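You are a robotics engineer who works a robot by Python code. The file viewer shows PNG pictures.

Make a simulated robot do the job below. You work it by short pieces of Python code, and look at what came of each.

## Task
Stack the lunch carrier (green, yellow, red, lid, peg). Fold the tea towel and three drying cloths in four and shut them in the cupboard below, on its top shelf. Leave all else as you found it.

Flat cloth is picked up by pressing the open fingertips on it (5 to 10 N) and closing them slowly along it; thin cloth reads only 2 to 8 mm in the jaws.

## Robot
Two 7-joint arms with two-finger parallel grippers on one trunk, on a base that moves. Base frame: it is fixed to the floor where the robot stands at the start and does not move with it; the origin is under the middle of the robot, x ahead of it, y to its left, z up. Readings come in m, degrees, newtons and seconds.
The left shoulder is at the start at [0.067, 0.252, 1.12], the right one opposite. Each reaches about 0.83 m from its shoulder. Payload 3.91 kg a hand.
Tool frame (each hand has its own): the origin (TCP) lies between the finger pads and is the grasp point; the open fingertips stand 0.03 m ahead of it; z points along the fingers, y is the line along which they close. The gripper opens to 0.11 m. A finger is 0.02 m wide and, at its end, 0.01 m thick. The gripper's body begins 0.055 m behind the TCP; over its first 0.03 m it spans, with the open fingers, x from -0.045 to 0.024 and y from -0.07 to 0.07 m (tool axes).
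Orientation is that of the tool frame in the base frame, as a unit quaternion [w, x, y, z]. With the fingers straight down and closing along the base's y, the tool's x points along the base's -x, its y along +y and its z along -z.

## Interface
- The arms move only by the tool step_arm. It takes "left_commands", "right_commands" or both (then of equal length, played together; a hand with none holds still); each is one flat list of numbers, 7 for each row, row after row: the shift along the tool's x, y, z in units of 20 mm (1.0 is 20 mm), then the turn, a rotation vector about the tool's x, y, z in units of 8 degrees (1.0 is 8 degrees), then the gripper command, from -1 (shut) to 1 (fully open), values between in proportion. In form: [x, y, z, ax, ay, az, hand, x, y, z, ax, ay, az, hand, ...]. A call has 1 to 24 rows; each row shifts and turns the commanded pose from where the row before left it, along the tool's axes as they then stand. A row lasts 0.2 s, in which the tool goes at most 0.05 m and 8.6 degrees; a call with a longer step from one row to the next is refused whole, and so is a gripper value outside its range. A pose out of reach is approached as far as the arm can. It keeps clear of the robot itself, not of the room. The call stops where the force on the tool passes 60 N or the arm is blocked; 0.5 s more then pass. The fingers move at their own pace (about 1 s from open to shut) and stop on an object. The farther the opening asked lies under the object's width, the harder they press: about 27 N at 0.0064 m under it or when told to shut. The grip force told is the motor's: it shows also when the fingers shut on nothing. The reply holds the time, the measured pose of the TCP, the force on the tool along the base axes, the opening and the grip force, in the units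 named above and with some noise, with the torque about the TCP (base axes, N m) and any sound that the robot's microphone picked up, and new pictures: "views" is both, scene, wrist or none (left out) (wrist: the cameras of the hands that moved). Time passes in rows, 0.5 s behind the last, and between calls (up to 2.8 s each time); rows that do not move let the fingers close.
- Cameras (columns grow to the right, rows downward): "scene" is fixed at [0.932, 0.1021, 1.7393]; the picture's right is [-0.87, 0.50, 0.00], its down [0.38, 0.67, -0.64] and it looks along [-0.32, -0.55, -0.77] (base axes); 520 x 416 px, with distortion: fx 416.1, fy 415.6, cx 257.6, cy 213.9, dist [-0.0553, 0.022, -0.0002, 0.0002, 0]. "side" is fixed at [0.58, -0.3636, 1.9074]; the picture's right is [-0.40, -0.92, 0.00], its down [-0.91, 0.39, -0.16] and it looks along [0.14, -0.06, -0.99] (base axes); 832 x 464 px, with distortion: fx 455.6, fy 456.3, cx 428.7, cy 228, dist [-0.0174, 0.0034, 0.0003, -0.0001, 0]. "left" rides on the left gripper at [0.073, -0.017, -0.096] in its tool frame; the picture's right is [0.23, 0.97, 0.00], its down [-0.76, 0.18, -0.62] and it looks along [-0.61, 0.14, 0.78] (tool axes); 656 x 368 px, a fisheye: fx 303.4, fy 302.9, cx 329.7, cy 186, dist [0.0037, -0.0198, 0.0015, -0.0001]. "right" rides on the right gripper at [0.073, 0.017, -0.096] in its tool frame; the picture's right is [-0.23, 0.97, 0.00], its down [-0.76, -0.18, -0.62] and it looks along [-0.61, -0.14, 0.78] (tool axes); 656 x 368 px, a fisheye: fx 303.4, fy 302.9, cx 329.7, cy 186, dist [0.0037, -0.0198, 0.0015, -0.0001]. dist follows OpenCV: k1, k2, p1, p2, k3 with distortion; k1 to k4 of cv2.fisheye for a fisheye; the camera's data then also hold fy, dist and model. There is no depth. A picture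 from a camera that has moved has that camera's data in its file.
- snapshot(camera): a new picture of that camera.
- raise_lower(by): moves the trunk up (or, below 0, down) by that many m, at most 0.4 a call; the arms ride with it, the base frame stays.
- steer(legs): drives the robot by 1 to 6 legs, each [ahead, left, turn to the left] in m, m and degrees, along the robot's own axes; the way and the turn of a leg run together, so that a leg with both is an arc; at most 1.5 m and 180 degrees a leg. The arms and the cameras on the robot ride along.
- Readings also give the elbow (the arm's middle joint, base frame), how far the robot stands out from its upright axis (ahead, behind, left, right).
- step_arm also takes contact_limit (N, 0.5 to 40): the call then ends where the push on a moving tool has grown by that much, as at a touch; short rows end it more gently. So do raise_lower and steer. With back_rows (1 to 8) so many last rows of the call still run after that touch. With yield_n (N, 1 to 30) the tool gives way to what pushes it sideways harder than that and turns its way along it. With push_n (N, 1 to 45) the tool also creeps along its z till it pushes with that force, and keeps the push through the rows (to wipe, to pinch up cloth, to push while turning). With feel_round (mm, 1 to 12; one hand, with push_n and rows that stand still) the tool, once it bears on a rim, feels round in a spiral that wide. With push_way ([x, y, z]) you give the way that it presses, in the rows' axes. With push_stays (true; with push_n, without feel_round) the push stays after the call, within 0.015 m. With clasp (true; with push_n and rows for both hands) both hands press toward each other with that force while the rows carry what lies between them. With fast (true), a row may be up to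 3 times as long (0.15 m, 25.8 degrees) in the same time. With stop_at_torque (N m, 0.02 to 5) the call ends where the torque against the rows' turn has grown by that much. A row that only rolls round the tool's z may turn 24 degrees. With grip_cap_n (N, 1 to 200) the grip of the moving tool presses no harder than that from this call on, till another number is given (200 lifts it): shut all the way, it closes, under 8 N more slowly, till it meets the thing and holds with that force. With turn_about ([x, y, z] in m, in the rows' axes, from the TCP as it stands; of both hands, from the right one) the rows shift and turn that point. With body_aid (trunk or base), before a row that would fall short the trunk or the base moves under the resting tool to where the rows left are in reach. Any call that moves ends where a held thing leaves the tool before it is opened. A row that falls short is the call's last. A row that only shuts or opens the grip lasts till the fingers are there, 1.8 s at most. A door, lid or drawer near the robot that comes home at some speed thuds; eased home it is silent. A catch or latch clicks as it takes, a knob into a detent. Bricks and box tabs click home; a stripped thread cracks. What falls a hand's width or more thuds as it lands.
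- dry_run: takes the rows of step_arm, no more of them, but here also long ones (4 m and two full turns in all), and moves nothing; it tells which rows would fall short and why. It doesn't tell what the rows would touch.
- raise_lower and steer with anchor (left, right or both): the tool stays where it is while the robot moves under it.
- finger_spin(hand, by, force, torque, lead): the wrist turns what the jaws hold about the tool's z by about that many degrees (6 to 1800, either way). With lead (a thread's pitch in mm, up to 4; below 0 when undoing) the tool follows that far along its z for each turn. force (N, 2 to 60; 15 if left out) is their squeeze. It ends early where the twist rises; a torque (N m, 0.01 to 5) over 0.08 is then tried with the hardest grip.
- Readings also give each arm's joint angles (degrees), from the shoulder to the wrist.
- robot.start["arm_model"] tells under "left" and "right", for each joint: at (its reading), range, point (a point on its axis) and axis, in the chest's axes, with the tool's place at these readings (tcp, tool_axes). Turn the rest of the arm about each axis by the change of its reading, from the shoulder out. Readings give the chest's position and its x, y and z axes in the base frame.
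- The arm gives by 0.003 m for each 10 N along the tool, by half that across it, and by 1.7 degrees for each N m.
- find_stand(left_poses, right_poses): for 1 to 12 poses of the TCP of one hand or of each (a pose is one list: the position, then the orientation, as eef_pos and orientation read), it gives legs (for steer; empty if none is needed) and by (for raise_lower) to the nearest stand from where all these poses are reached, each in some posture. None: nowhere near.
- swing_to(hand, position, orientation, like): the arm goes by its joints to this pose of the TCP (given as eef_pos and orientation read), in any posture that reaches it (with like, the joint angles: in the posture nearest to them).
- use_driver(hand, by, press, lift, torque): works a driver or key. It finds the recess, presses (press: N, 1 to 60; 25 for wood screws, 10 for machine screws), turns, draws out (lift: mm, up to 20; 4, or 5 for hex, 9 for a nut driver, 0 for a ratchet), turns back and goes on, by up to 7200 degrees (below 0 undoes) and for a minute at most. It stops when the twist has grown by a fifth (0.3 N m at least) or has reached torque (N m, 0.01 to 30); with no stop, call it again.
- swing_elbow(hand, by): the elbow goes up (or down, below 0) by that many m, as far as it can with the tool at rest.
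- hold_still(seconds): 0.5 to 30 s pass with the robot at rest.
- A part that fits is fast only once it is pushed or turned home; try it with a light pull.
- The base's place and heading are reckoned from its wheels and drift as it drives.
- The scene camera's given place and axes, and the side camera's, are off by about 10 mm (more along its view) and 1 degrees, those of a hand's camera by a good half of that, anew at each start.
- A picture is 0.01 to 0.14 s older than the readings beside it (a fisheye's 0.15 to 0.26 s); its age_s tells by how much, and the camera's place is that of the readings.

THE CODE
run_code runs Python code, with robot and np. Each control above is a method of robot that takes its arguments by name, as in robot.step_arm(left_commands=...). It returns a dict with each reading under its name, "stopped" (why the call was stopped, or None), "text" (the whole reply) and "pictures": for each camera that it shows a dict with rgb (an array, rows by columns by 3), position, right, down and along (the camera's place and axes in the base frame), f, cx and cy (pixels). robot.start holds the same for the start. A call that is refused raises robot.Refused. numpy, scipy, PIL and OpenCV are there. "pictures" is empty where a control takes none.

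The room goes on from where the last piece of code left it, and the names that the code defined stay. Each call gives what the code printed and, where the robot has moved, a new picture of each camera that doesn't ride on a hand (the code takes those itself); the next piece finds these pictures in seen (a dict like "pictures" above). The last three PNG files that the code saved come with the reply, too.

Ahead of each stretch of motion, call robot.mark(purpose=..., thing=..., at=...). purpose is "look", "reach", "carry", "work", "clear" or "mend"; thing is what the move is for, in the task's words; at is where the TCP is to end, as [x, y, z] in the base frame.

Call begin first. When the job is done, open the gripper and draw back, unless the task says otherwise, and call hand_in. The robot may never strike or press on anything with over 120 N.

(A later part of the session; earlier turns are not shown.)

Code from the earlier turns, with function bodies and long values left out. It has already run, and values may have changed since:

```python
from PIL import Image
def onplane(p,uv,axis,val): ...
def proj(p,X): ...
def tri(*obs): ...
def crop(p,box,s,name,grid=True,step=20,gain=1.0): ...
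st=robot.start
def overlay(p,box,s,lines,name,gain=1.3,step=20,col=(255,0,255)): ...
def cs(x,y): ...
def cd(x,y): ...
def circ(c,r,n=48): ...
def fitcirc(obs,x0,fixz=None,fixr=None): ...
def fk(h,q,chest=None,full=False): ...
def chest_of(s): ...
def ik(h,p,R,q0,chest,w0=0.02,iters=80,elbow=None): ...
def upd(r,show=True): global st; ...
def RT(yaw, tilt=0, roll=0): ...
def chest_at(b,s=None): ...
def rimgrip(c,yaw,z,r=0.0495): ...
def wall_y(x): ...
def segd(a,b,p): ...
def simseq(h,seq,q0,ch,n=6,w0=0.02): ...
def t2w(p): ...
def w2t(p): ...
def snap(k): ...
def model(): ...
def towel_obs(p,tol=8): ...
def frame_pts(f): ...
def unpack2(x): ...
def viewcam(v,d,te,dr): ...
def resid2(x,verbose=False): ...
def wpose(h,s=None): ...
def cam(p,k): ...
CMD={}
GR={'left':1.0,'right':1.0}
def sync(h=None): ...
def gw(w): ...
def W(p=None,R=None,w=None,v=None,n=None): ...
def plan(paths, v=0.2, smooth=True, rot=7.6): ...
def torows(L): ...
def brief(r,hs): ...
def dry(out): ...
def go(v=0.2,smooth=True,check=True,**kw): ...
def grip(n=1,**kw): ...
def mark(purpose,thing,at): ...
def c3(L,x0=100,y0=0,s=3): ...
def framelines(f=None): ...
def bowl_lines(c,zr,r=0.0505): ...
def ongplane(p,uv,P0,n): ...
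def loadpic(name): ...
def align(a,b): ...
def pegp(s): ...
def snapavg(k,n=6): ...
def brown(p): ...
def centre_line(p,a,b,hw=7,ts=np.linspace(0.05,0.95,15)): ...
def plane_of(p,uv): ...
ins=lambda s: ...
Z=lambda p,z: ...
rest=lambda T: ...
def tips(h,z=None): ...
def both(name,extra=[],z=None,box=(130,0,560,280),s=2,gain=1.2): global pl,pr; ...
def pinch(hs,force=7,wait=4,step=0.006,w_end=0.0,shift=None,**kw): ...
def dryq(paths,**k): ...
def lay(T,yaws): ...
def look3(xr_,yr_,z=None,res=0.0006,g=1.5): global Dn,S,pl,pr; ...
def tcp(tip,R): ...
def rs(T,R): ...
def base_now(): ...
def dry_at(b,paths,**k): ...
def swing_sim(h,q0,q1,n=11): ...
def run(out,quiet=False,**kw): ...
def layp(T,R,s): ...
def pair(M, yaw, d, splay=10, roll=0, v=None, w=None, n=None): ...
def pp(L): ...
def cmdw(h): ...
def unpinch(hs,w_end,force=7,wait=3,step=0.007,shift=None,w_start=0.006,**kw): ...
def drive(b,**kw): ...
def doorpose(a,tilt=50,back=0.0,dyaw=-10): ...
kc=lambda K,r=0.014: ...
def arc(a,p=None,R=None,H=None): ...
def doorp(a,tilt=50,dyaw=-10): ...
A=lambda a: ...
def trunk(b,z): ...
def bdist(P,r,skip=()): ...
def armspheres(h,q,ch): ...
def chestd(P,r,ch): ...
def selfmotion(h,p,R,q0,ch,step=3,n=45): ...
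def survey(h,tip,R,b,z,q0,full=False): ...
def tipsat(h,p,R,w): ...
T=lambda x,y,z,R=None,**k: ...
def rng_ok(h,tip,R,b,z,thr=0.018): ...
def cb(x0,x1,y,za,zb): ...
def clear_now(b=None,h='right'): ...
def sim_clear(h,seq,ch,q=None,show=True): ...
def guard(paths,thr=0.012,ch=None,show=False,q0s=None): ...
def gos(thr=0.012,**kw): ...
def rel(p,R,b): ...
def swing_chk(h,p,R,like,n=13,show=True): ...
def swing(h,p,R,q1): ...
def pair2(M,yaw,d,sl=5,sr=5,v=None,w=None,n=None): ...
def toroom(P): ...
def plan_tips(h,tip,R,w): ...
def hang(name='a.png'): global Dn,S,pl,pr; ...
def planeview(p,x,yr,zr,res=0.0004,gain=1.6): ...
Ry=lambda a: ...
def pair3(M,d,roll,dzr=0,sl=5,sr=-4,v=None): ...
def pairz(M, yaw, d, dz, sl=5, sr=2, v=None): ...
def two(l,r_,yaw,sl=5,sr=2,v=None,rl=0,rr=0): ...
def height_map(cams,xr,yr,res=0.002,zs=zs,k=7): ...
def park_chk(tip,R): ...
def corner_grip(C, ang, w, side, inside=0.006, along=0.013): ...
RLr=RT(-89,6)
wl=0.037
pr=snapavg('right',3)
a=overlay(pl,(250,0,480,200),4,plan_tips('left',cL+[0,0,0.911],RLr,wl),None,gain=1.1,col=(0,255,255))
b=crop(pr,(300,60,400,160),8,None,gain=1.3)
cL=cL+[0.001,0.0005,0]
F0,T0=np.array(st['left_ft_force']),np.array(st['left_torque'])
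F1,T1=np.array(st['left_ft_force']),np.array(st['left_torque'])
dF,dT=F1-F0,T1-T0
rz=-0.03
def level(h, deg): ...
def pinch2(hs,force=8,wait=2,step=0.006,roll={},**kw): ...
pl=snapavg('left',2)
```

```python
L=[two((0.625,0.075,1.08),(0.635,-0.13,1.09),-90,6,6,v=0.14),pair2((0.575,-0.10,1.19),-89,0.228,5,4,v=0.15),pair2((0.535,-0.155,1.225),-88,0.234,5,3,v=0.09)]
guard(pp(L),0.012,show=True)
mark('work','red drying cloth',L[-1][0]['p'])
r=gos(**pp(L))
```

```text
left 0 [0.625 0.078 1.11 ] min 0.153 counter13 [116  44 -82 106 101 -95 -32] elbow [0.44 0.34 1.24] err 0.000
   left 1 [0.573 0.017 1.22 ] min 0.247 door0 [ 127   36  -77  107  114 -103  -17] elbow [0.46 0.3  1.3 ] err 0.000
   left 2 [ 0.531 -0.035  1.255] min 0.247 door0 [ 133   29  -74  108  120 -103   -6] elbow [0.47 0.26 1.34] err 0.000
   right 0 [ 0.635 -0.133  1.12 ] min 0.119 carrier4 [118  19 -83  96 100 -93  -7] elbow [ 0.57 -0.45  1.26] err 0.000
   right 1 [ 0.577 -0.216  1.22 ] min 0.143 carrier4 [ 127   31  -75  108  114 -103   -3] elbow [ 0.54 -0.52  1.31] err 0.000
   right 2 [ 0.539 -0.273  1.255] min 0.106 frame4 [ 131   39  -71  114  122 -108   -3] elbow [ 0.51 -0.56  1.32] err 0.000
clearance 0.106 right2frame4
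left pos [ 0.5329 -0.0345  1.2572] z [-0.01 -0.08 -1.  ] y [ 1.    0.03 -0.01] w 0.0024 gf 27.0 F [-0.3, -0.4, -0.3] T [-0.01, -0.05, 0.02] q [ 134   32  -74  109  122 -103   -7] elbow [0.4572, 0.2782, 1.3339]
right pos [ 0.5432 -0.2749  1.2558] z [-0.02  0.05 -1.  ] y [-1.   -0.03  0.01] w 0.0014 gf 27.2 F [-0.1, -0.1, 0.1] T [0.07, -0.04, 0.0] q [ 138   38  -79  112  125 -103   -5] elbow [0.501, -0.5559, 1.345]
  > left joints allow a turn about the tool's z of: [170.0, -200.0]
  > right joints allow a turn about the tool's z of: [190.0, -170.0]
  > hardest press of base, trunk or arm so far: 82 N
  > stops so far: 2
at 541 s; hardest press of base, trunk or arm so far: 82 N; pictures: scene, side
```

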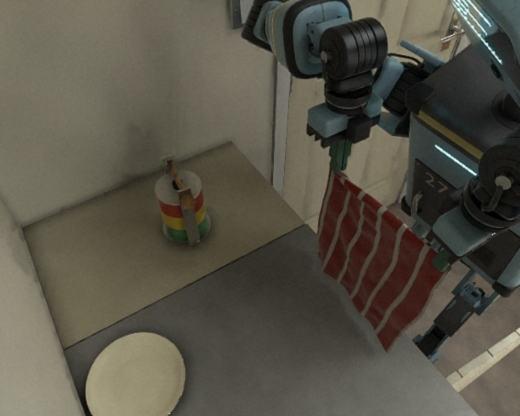

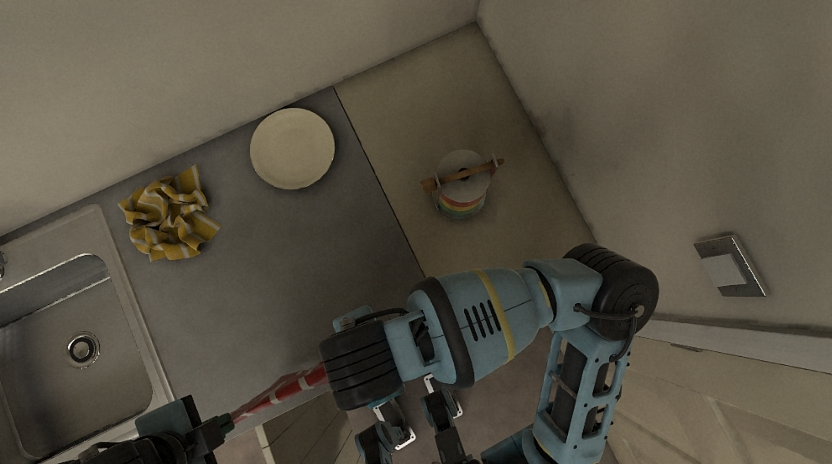

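```python
S=snapavg('scene',4); Dn=snapavg('side',2); pl=snapavg('left',2); pr=snapavg('right',2)
a=crop(S,(300,160,480,400),4,None,gain=1.5,step=10); b=crop(pl,(270,0,420,240),4,None,gain=1.0); c=crop(pr,(270,0,420,240),4,None,gain=1.3)
Image.fromarray(np.hstack([a,b,c])).save('a.png')
Image.fromarray(planeview(S,0.535,(-0.36,0.06),(0.9,1.26),res=0.0005)).save('b.png')
u=proj(Dn,np.array([[0.535,-0.155,1.15]]))[0]
Image.fromarray(crop(Dn,(int(u[0])-90,int(u[1])-55,int(u[0])+90,int(u[1])+55),7,None,gain=1.8)).save('c.png')
```

```text
at 543 s; hardest press of base, trunk or arm so far: 82 N; pictures: a.png, b.png, c.png
```

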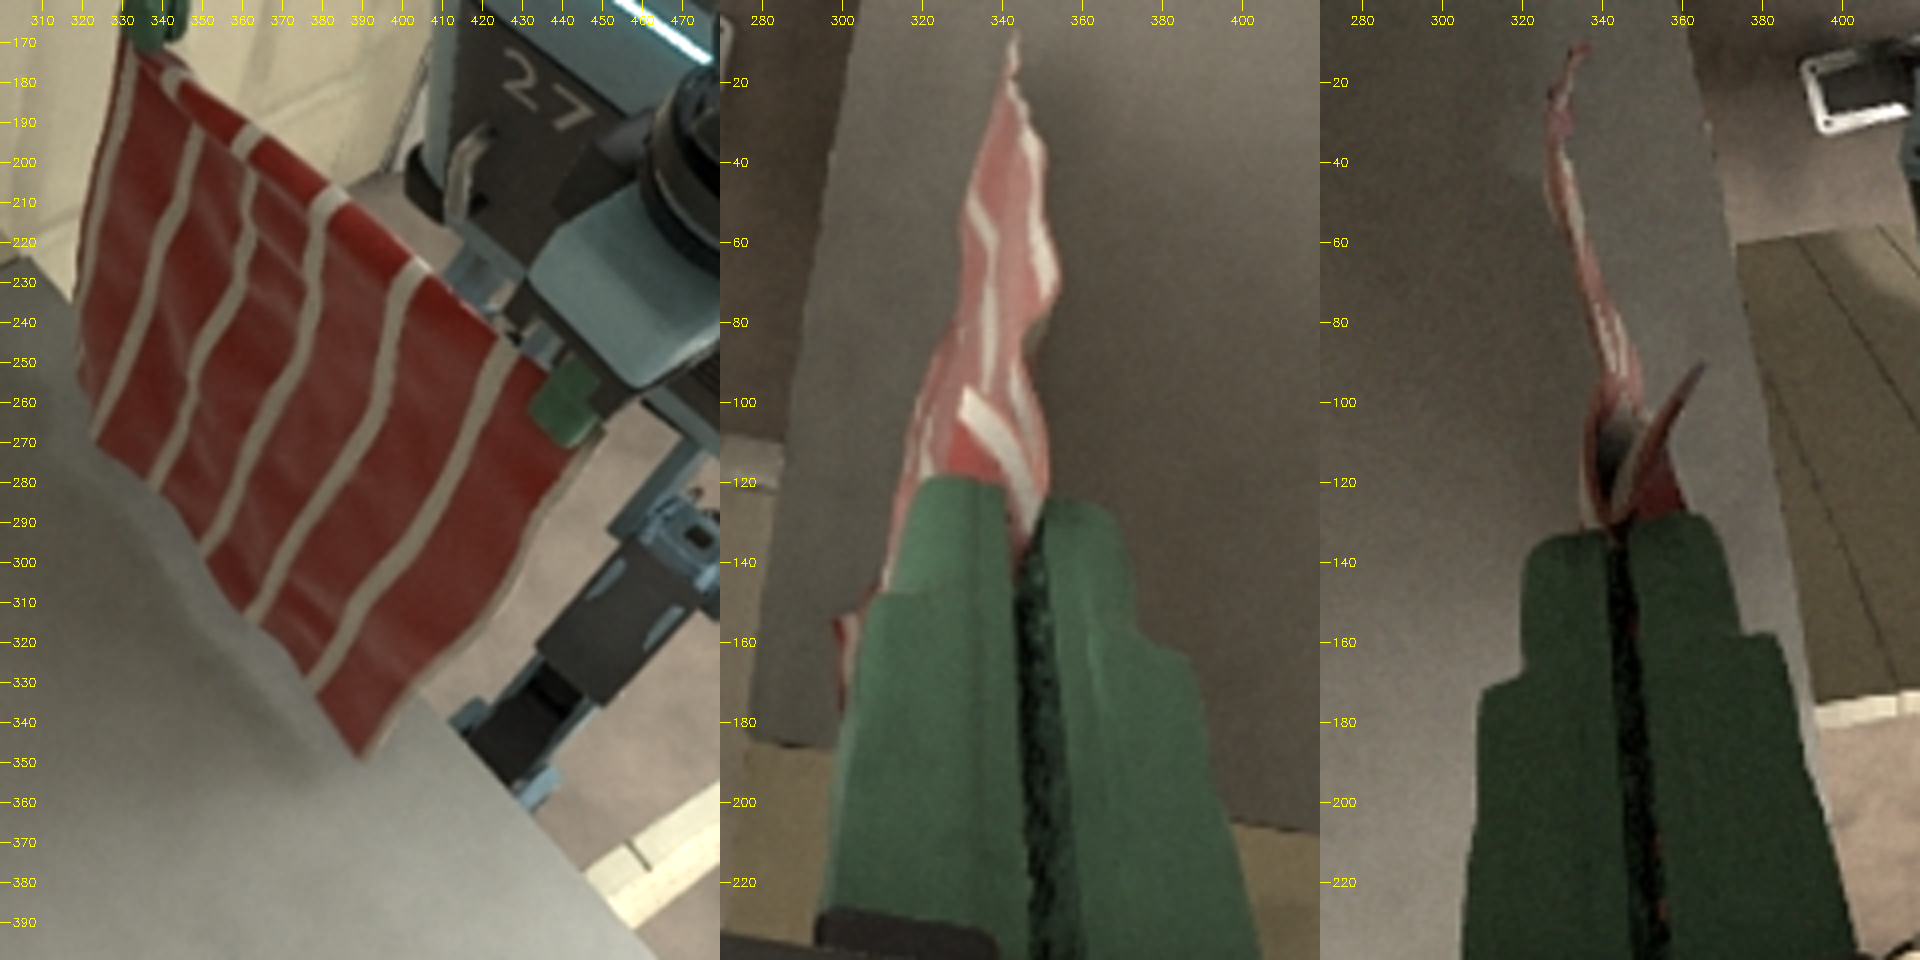

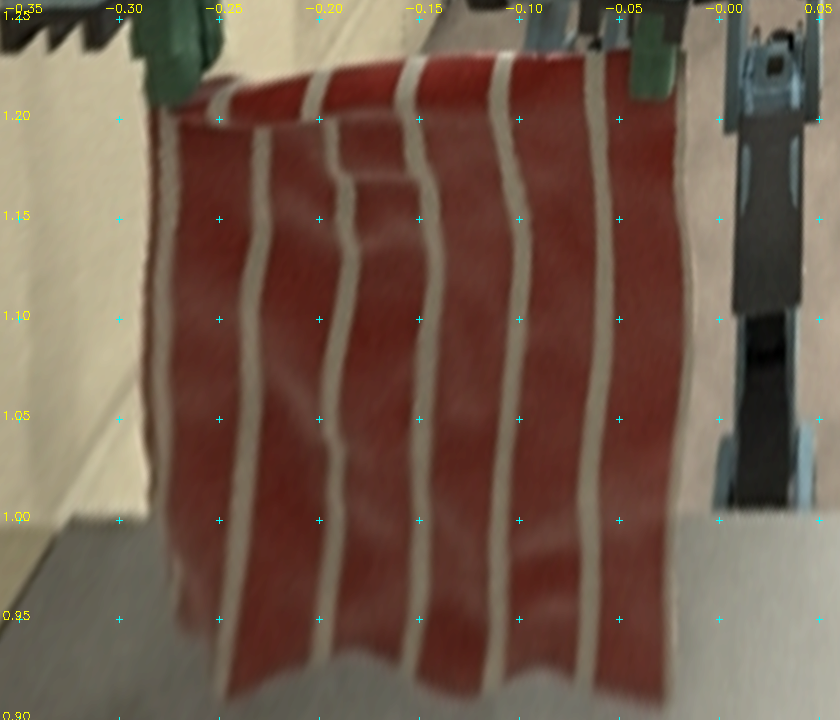

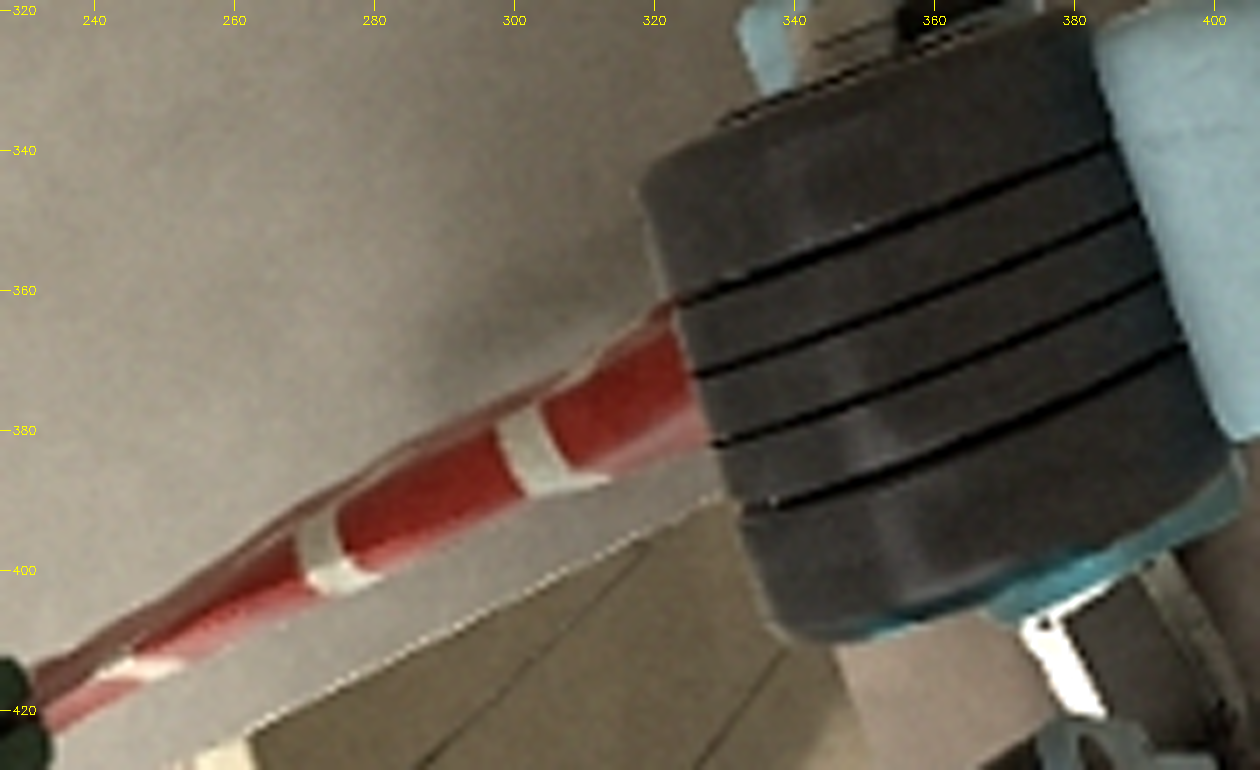

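```python
print(tri((S,(389.5,349.5)),(pl,(343,8)))); print(tri((S,(318.5,253)),(pr,(336,11))),tri((S,(323,271)),(pr,(330,40))))
print(onplane.__doc__, proj(S,np.array([[0.533,-0.037,1.227]])))
```

```text
(array([ 0.5318, -0.0278,  0.9102]), [0.001, 0.001])
(array([ 0.526 , -0.2885,  0.9197]), [0.0016, 0.0016]) (array([ 0.5426, -0.2462,  0.9129]), [0.0017, 0.0017])
None [[438.0325 260.9166]]
at 543 s; hardest press of base, trunk or arm so far: 82 N; pictures: none, as the robot has not moved
```

```python
dR=0.238
L=[pair2((0.585,-0.155,1.203),-88,dR,5,3,v=0.08),pair2((0.665,-0.153,1.135),-88,dR,5,2,v=0.1),pair2((0.715,-0.152,1.08),-88,dR,5,1,v=0.08)]
guard(pp(L),0.012,show=True)
mark('work','red drying cloth',L[-1][0]['p'])
r=gos(**pp(L))
look3((0.46,0.8),(-0.38,0.06),res=0.0006)
Image.fromarray(crop(S,(240,220,420,416),5,None,gain=1.6,step=10)).save('c.png')
```

```text
left 0 [ 0.581 -0.033  1.233] min 0.246 door0 [ 130   27  -78  101  115 -102  -13] elbow [0.48 0.26 1.32] err 0.000
   left 1 [ 0.661 -0.031  1.165] min 0.246 door0 [123  24 -83  90 105 -98 -25] elbow [0.5  0.24 1.28] err 0.000
   left 2 [ 0.711 -0.03   1.11 ] min 0.244 counter13 [118  20 -86  80  99 -94 -32] elbow [0.51 0.22 1.25] err 0.000
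   right 0 [ 0.589 -0.275  1.233] min 0.104 frame4 [ 134   40  -81  108  118 -103  -13] elbow [ 0.51 -0.57  1.32] err 0.000
   right 1 [ 0.669 -0.273  1.165] min 0.110 frame4 [126  36 -87  98 106 -99 -24] elbow [ 0.53 -0.55  1.29] err 0.000
   right 2 [ 0.719 -0.271  1.11 ] min 0.109 peg12 [121  33 -90  89 100 -95 -31] elbow [ 0.55 -0.53  1.26] err 0.000
clearance 0.104 right0frame4
left pos [ 0.7121 -0.0297  1.1099] z [-0.01 -0.08 -1.  ] y [ 1.    0.03 -0.01] w 0.0024 gf 27.1 F [0.7, -1.7, 0.1] T [0.02, 0.07, 0.02] q [116  23 -86  81  99 -94 -34] elbow [0.5071, 0.2319, 1.2502]
right pos [ 0.7214 -0.2717  1.1096] z [-0.01  0.02 -1.  ] y [-1.   -0.03  0.01] w 0.0014 gf 27.2 F [-0.4, 0.7, -0.1] T [0.1, -0.07, 0.0] q [119  30 -89  87 100 -96 -30] elbow [0.5509, -0.5131, 1.2611]
  > left joints allow a turn about the tool's z of: [140.0, -210.0]
  > right joints allow a turn about the tool's z of: [220.0, -140.0]
  > hardest press of base, trunk or arm so far: 82 N
  > stops so far: 2
at 547 s; hardest press of base, trunk or arm so far: 82 N; pictures: scene, side, a.png, b.png, c.png
```

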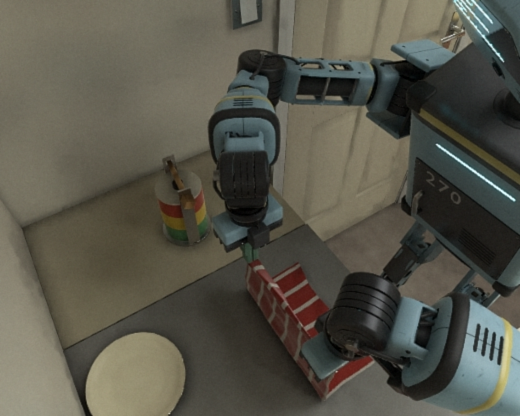

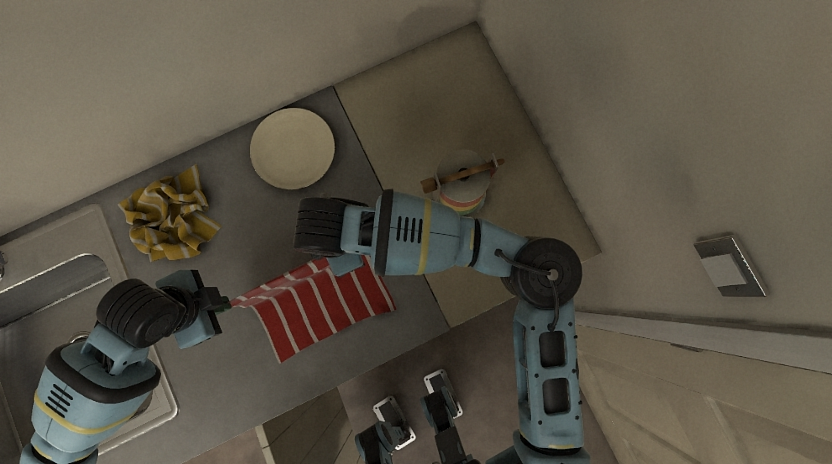

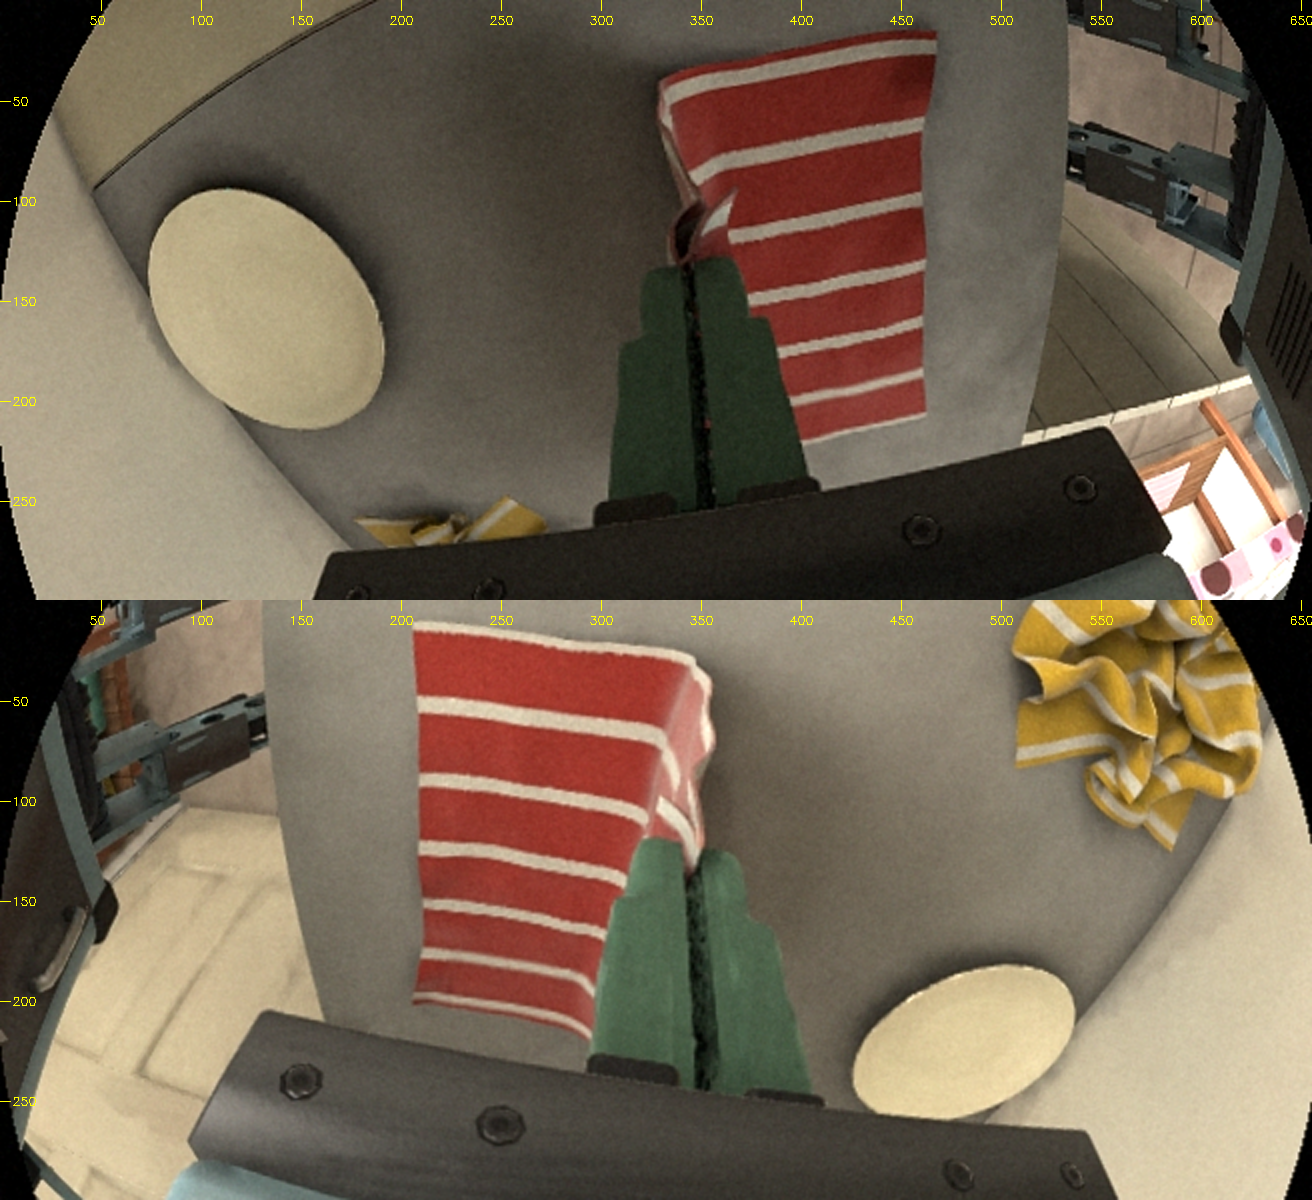

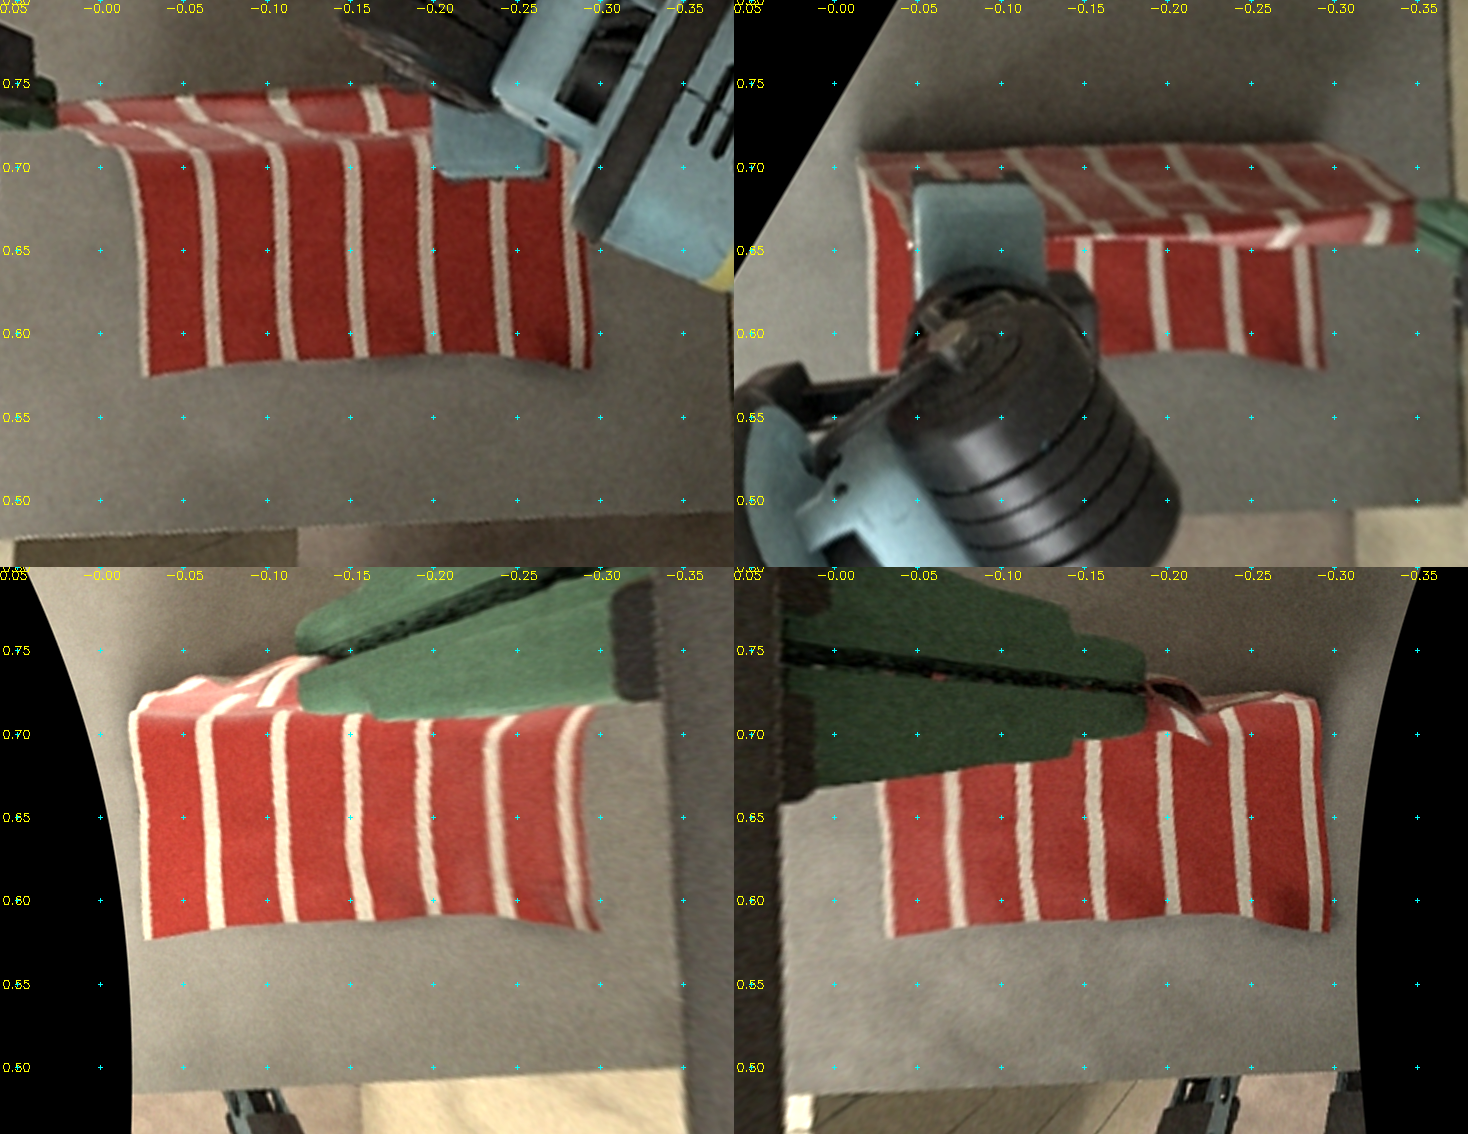

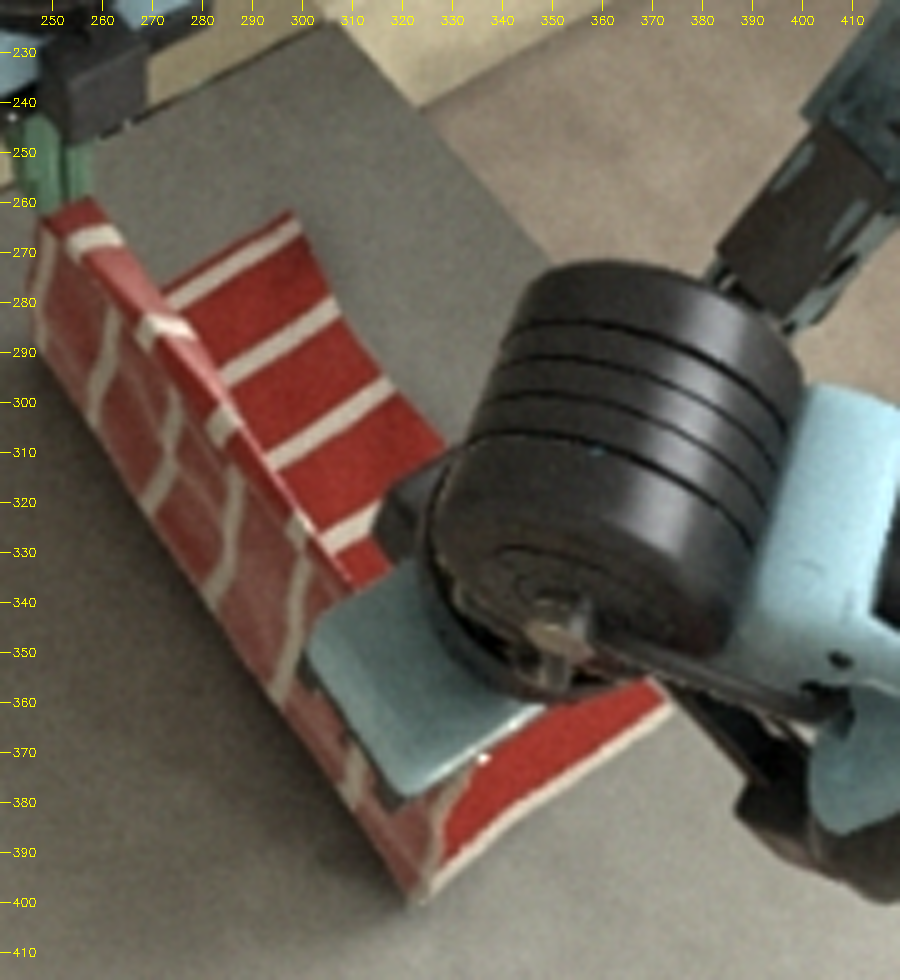

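```python
L=[pair2((0.742,-0.152,1.05),-88,dR,5,0,v=0.07),pair2((0.70,-0.154,1.022),-88,dR,5,1,v=0.08),pair2((0.658,-0.156,0.99),-88,dR,5,2,v=0.09),pair2((0.628,-0.157,0.962),-88,dR,5,2,v=0.07)]
guard(pp(L),0.012,show=True)
r=gos(**pp(L))
look3((0.5,0.8),(-0.38,0.06),res=0.0006)
Image.fromarray(crop(S,(220,230,400,416),5,None,gain=1.6,step=10)).save('c.png')
```

```text
left 0 [ 0.738 -0.03   1.08 ] min 0.214 counter14 [114  17 -87  72  96 -92 -37] elbow [0.52 0.2  1.24] err 0.000
   left 1 [ 0.696 -0.032  1.052] min 0.186 counter14 [112  22 -88  86  95 -89 -29] elbow [0.51 0.23 1.22] err 0.000
   left 2 [ 0.654 -0.034  1.02 ] min 0.154 counter14 [109  26 -90  97  92 -86 -22] elbow [0.5  0.25 1.21] err 0.000
   left 3 [ 0.624 -0.035  0.992] min 0.126 counter14 [107  28 -92 104  89 -83 -17] elbow [0.5  0.26 1.19] err 0.000
   right 0 [ 0.746 -0.271  1.08 ] min 0.082 peg12 [117  30 -91  82  96 -94 -35] elbow [ 0.55 -0.51  1.25] err 0.000
   right 1 [ 0.704 -0.273  1.052] min 0.074 peg12 [114  35 -92  95  95 -90 -28] elbow [ 0.54 -0.54  1.23] err 0.000
   right 2 [ 0.662 -0.276  1.02 ] min 0.078 peg12 [112  40 -93 106  93 -86 -21] elbow [ 0.53 -0.56  1.22] err 0.000
   right 3 [ 0.632 -0.277  0.992] min 0.077 carrier7 [109  42 -95 113  89 -84 -16] elbow [ 0.53 -0.57  1.21] err 0.000
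clearance 0.074 right1peg12
left pos [ 0.6236 -0.0349  0.9927] z [-0.01 -0.09 -1.  ] y [ 1.    0.03 -0.01] w 0.0024 gf 26.7 F [0.4, -1.8, -0.1] T [0.06, 0.04, 0.01] q [107  31 -92 106  90 -83 -18] elbow [0.4878, 0.278, 1.1938]
right pos [ 0.633  -0.2772  0.9922] z [-0.01  0.04 -1.  ] y [-1.   -0.03  0.01] w 0.0014 gf 26.8 F [-0.1, 0.6, 0.0] T [0.12, -0.03, 0.0] q [111  39 -96 112  91 -83 -15] elbow [0.536, -0.5581, 1.2101]
  > left joints allow a turn about the tool's z of: [150.0, -190.0]
  > right joints allow a turn about the tool's z of: [180.0, -150.0]
  > hardest press of base, trunk or arm so far: 82 N
  > stops so far: 2
at 550 s; hardest press of base, trunk or arm so far: 82 N; pictures: scene, side, a.png, b.png, c.png
```

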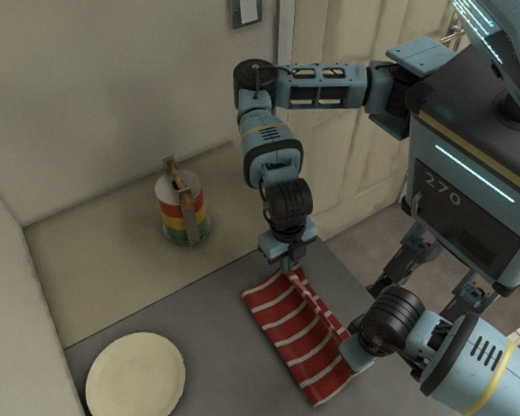

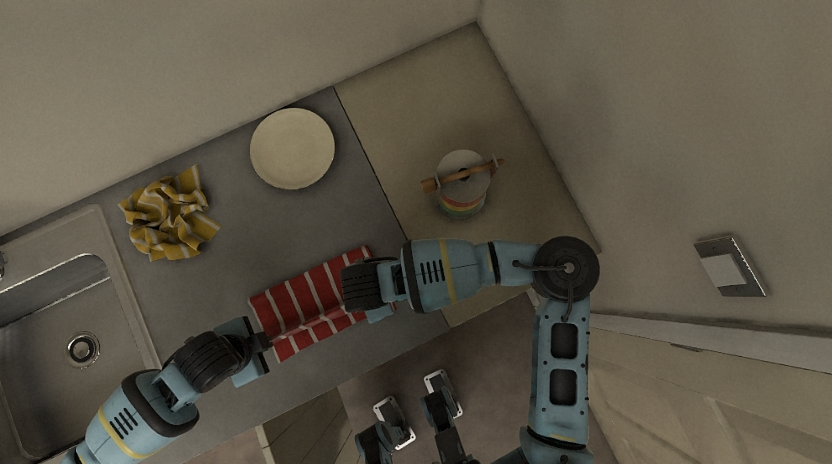

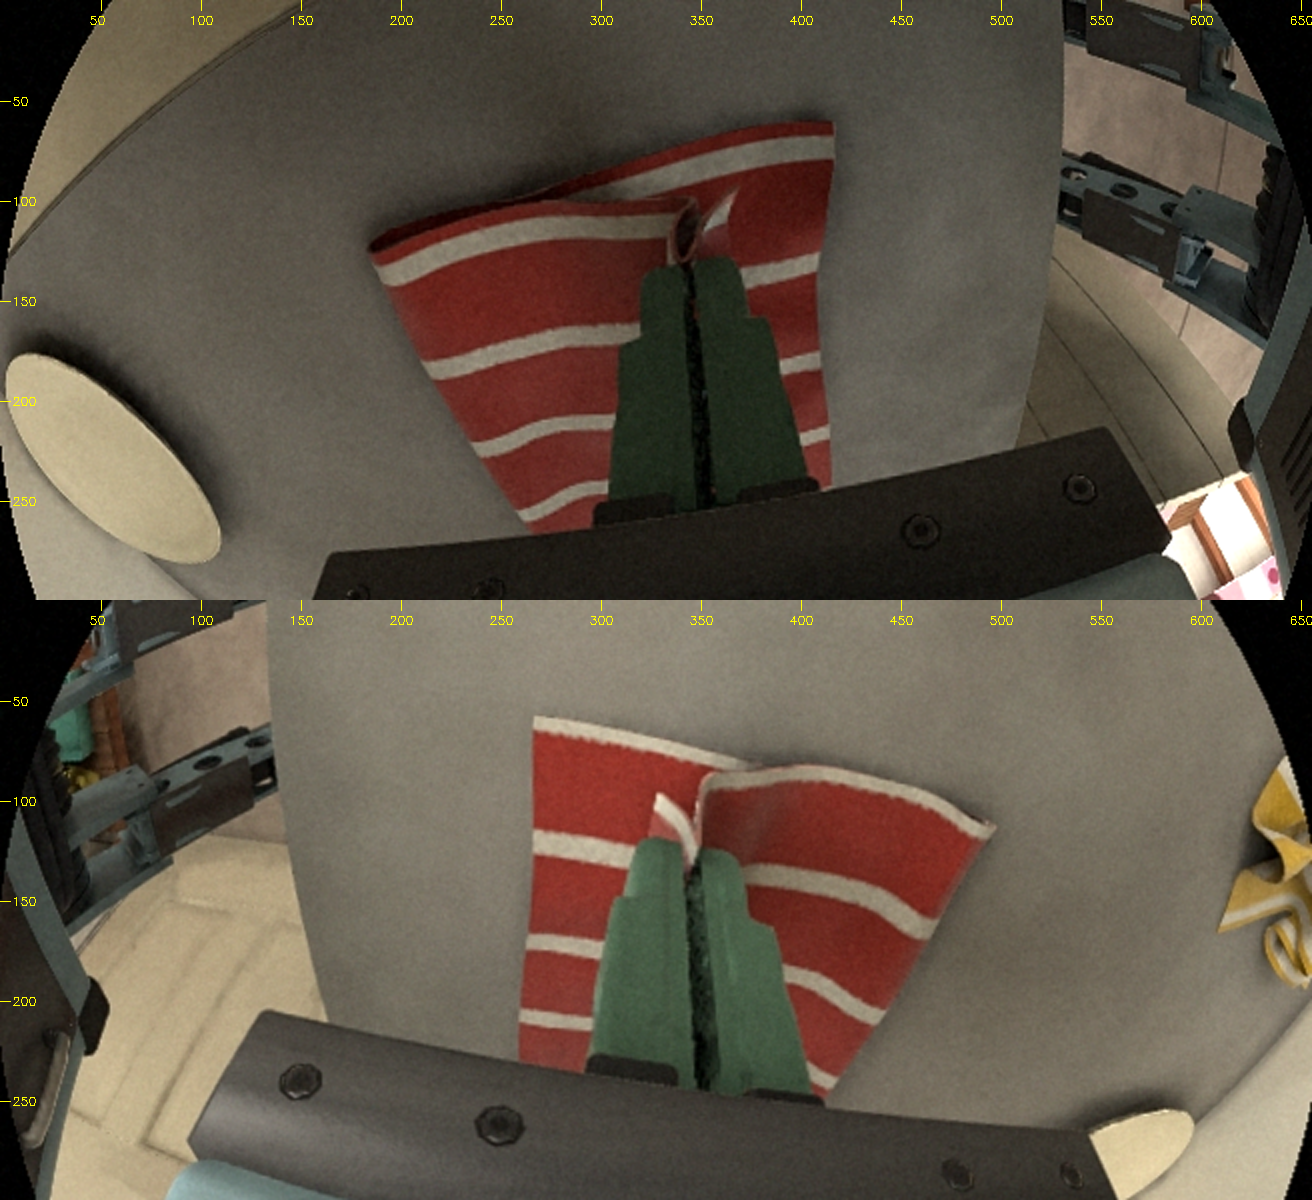

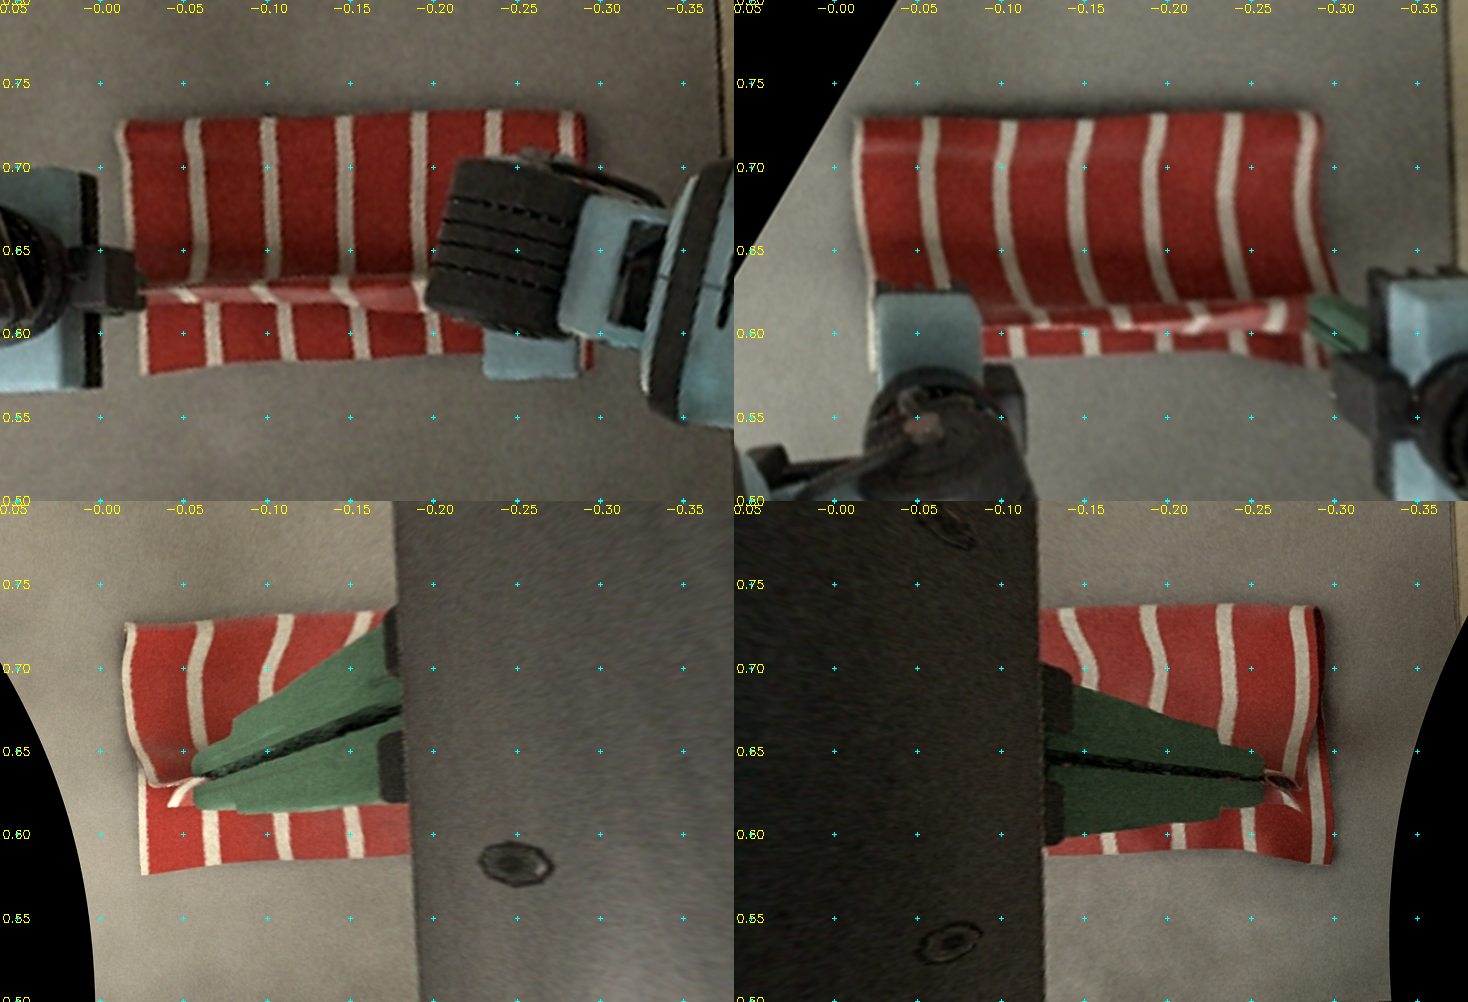

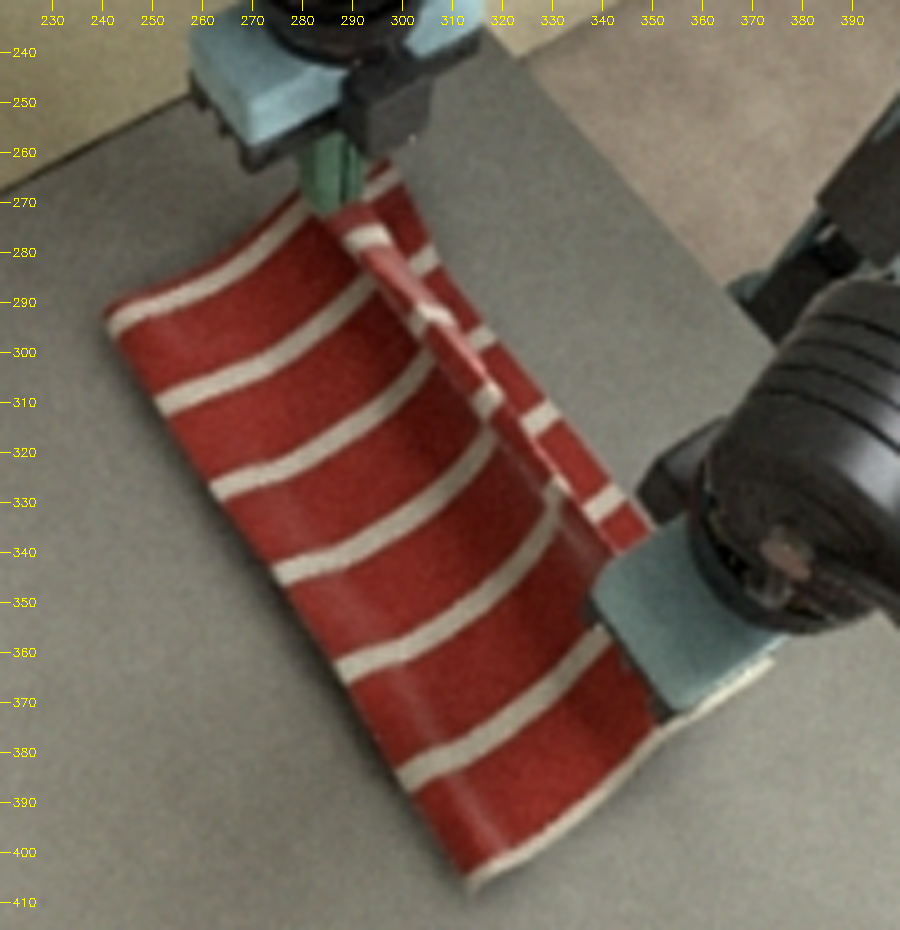

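```python
L=[pair2((0.607,-0.159,0.944),-88,dR,5,2,v=0.05),pair2((0.606,-0.159,0.923),-88,dR,5,2,v=0.04),
   pair2((0.601,-0.159,0.923),-88,dR,5,2,w=0.032,n=3),pair2((0.598,-0.159,0.945),-88,dR,5,2,v=0.07),pair2((0.61,-0.159,0.99),-75,0.24,7,5,v=0.1,w=0.052)]
mark('work','red drying cloth',L[1][0]['p'])
r=gos(**pp(L[:2]),thr=0.0)
mark('clear','red drying cloth',L[-1][0]['p'])
r=gos(**pp(L[2:]),thr=0.0)
look3((0.5,0.8),(-0.38,0.06),res=0.0006)
Image.fromarray(crop(S,(220,230,400,416),5,None,gain=1.6,step=10)).save('c.png')
```

```text
clearance 0.071 right1carrier7
left pos [ 0.6016 -0.0371  0.954 ] z [-0.01 -0.09 -1.  ] y [ 1.    0.03 -0.01] w 0.0024 gf 27.1 F [0.3, -1.3, 0.6] T [0.01, 0.03, 0.01] q [104  32 -95 110  85 -79 -15] elbow [0.484, 0.2811, 1.1762]
right pos [ 0.6113 -0.2791  0.953 ] z [-0.01  0.04 -1.  ] y [-1.   -0.03  0.01] w 0.0014 gf 26.4 F [0.1, 0.6, 0.5] T [0.1, -0.04, 0.01] q [106  40 -98 115  85 -80 -11] elbow [0.533, -0.5629, 1.1901]
  > left joints allow a turn about the tool's z of: [150.0, -190.0]
  > right joints allow a turn about the tool's z of: [180.0, -160.0]
  > hardest press of base, trunk or arm so far: 82 N
  > stops so far: 2
clearance 0.074 right0carrier7
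left pos [ 0.578  -0.0393  1.0212] z [ 0.02 -0.12 -0.99] y [ 0.97  0.26 -0.01] w 0.0517 gf 0.0 F [0.1, -0.4, 0.0] T [0.03, 0.01, 0.01] q [110  35 -91 118  91 -82   3] elbow [0.476, 0.2948, 1.21]
right pos [ 0.6432 -0.278   1.0199] z [-0.03  0.09 -1.  ] y [-0.97 -0.26  0.01] w 0.0517 gf 0.0 F [-0.4, -0.2, 0.1] T [0.02, -0.05, 0.0] q [112  40 -93 109  95 -84 -32] elbow [0.533, -0.563, 1.2191]
  > left joints allow a turn about the tool's z of: [170.0, -170.0]
  > right joints allow a turn about the tool's z of: [200.0, -140.0]
  > hardest press of base, trunk or arm so far: 82 N
  > stops so far: 2
at 554 s; hardest press of base, trunk or arm so far: 82 N; pictures: scene, side, a.png, b.png, c.png
```

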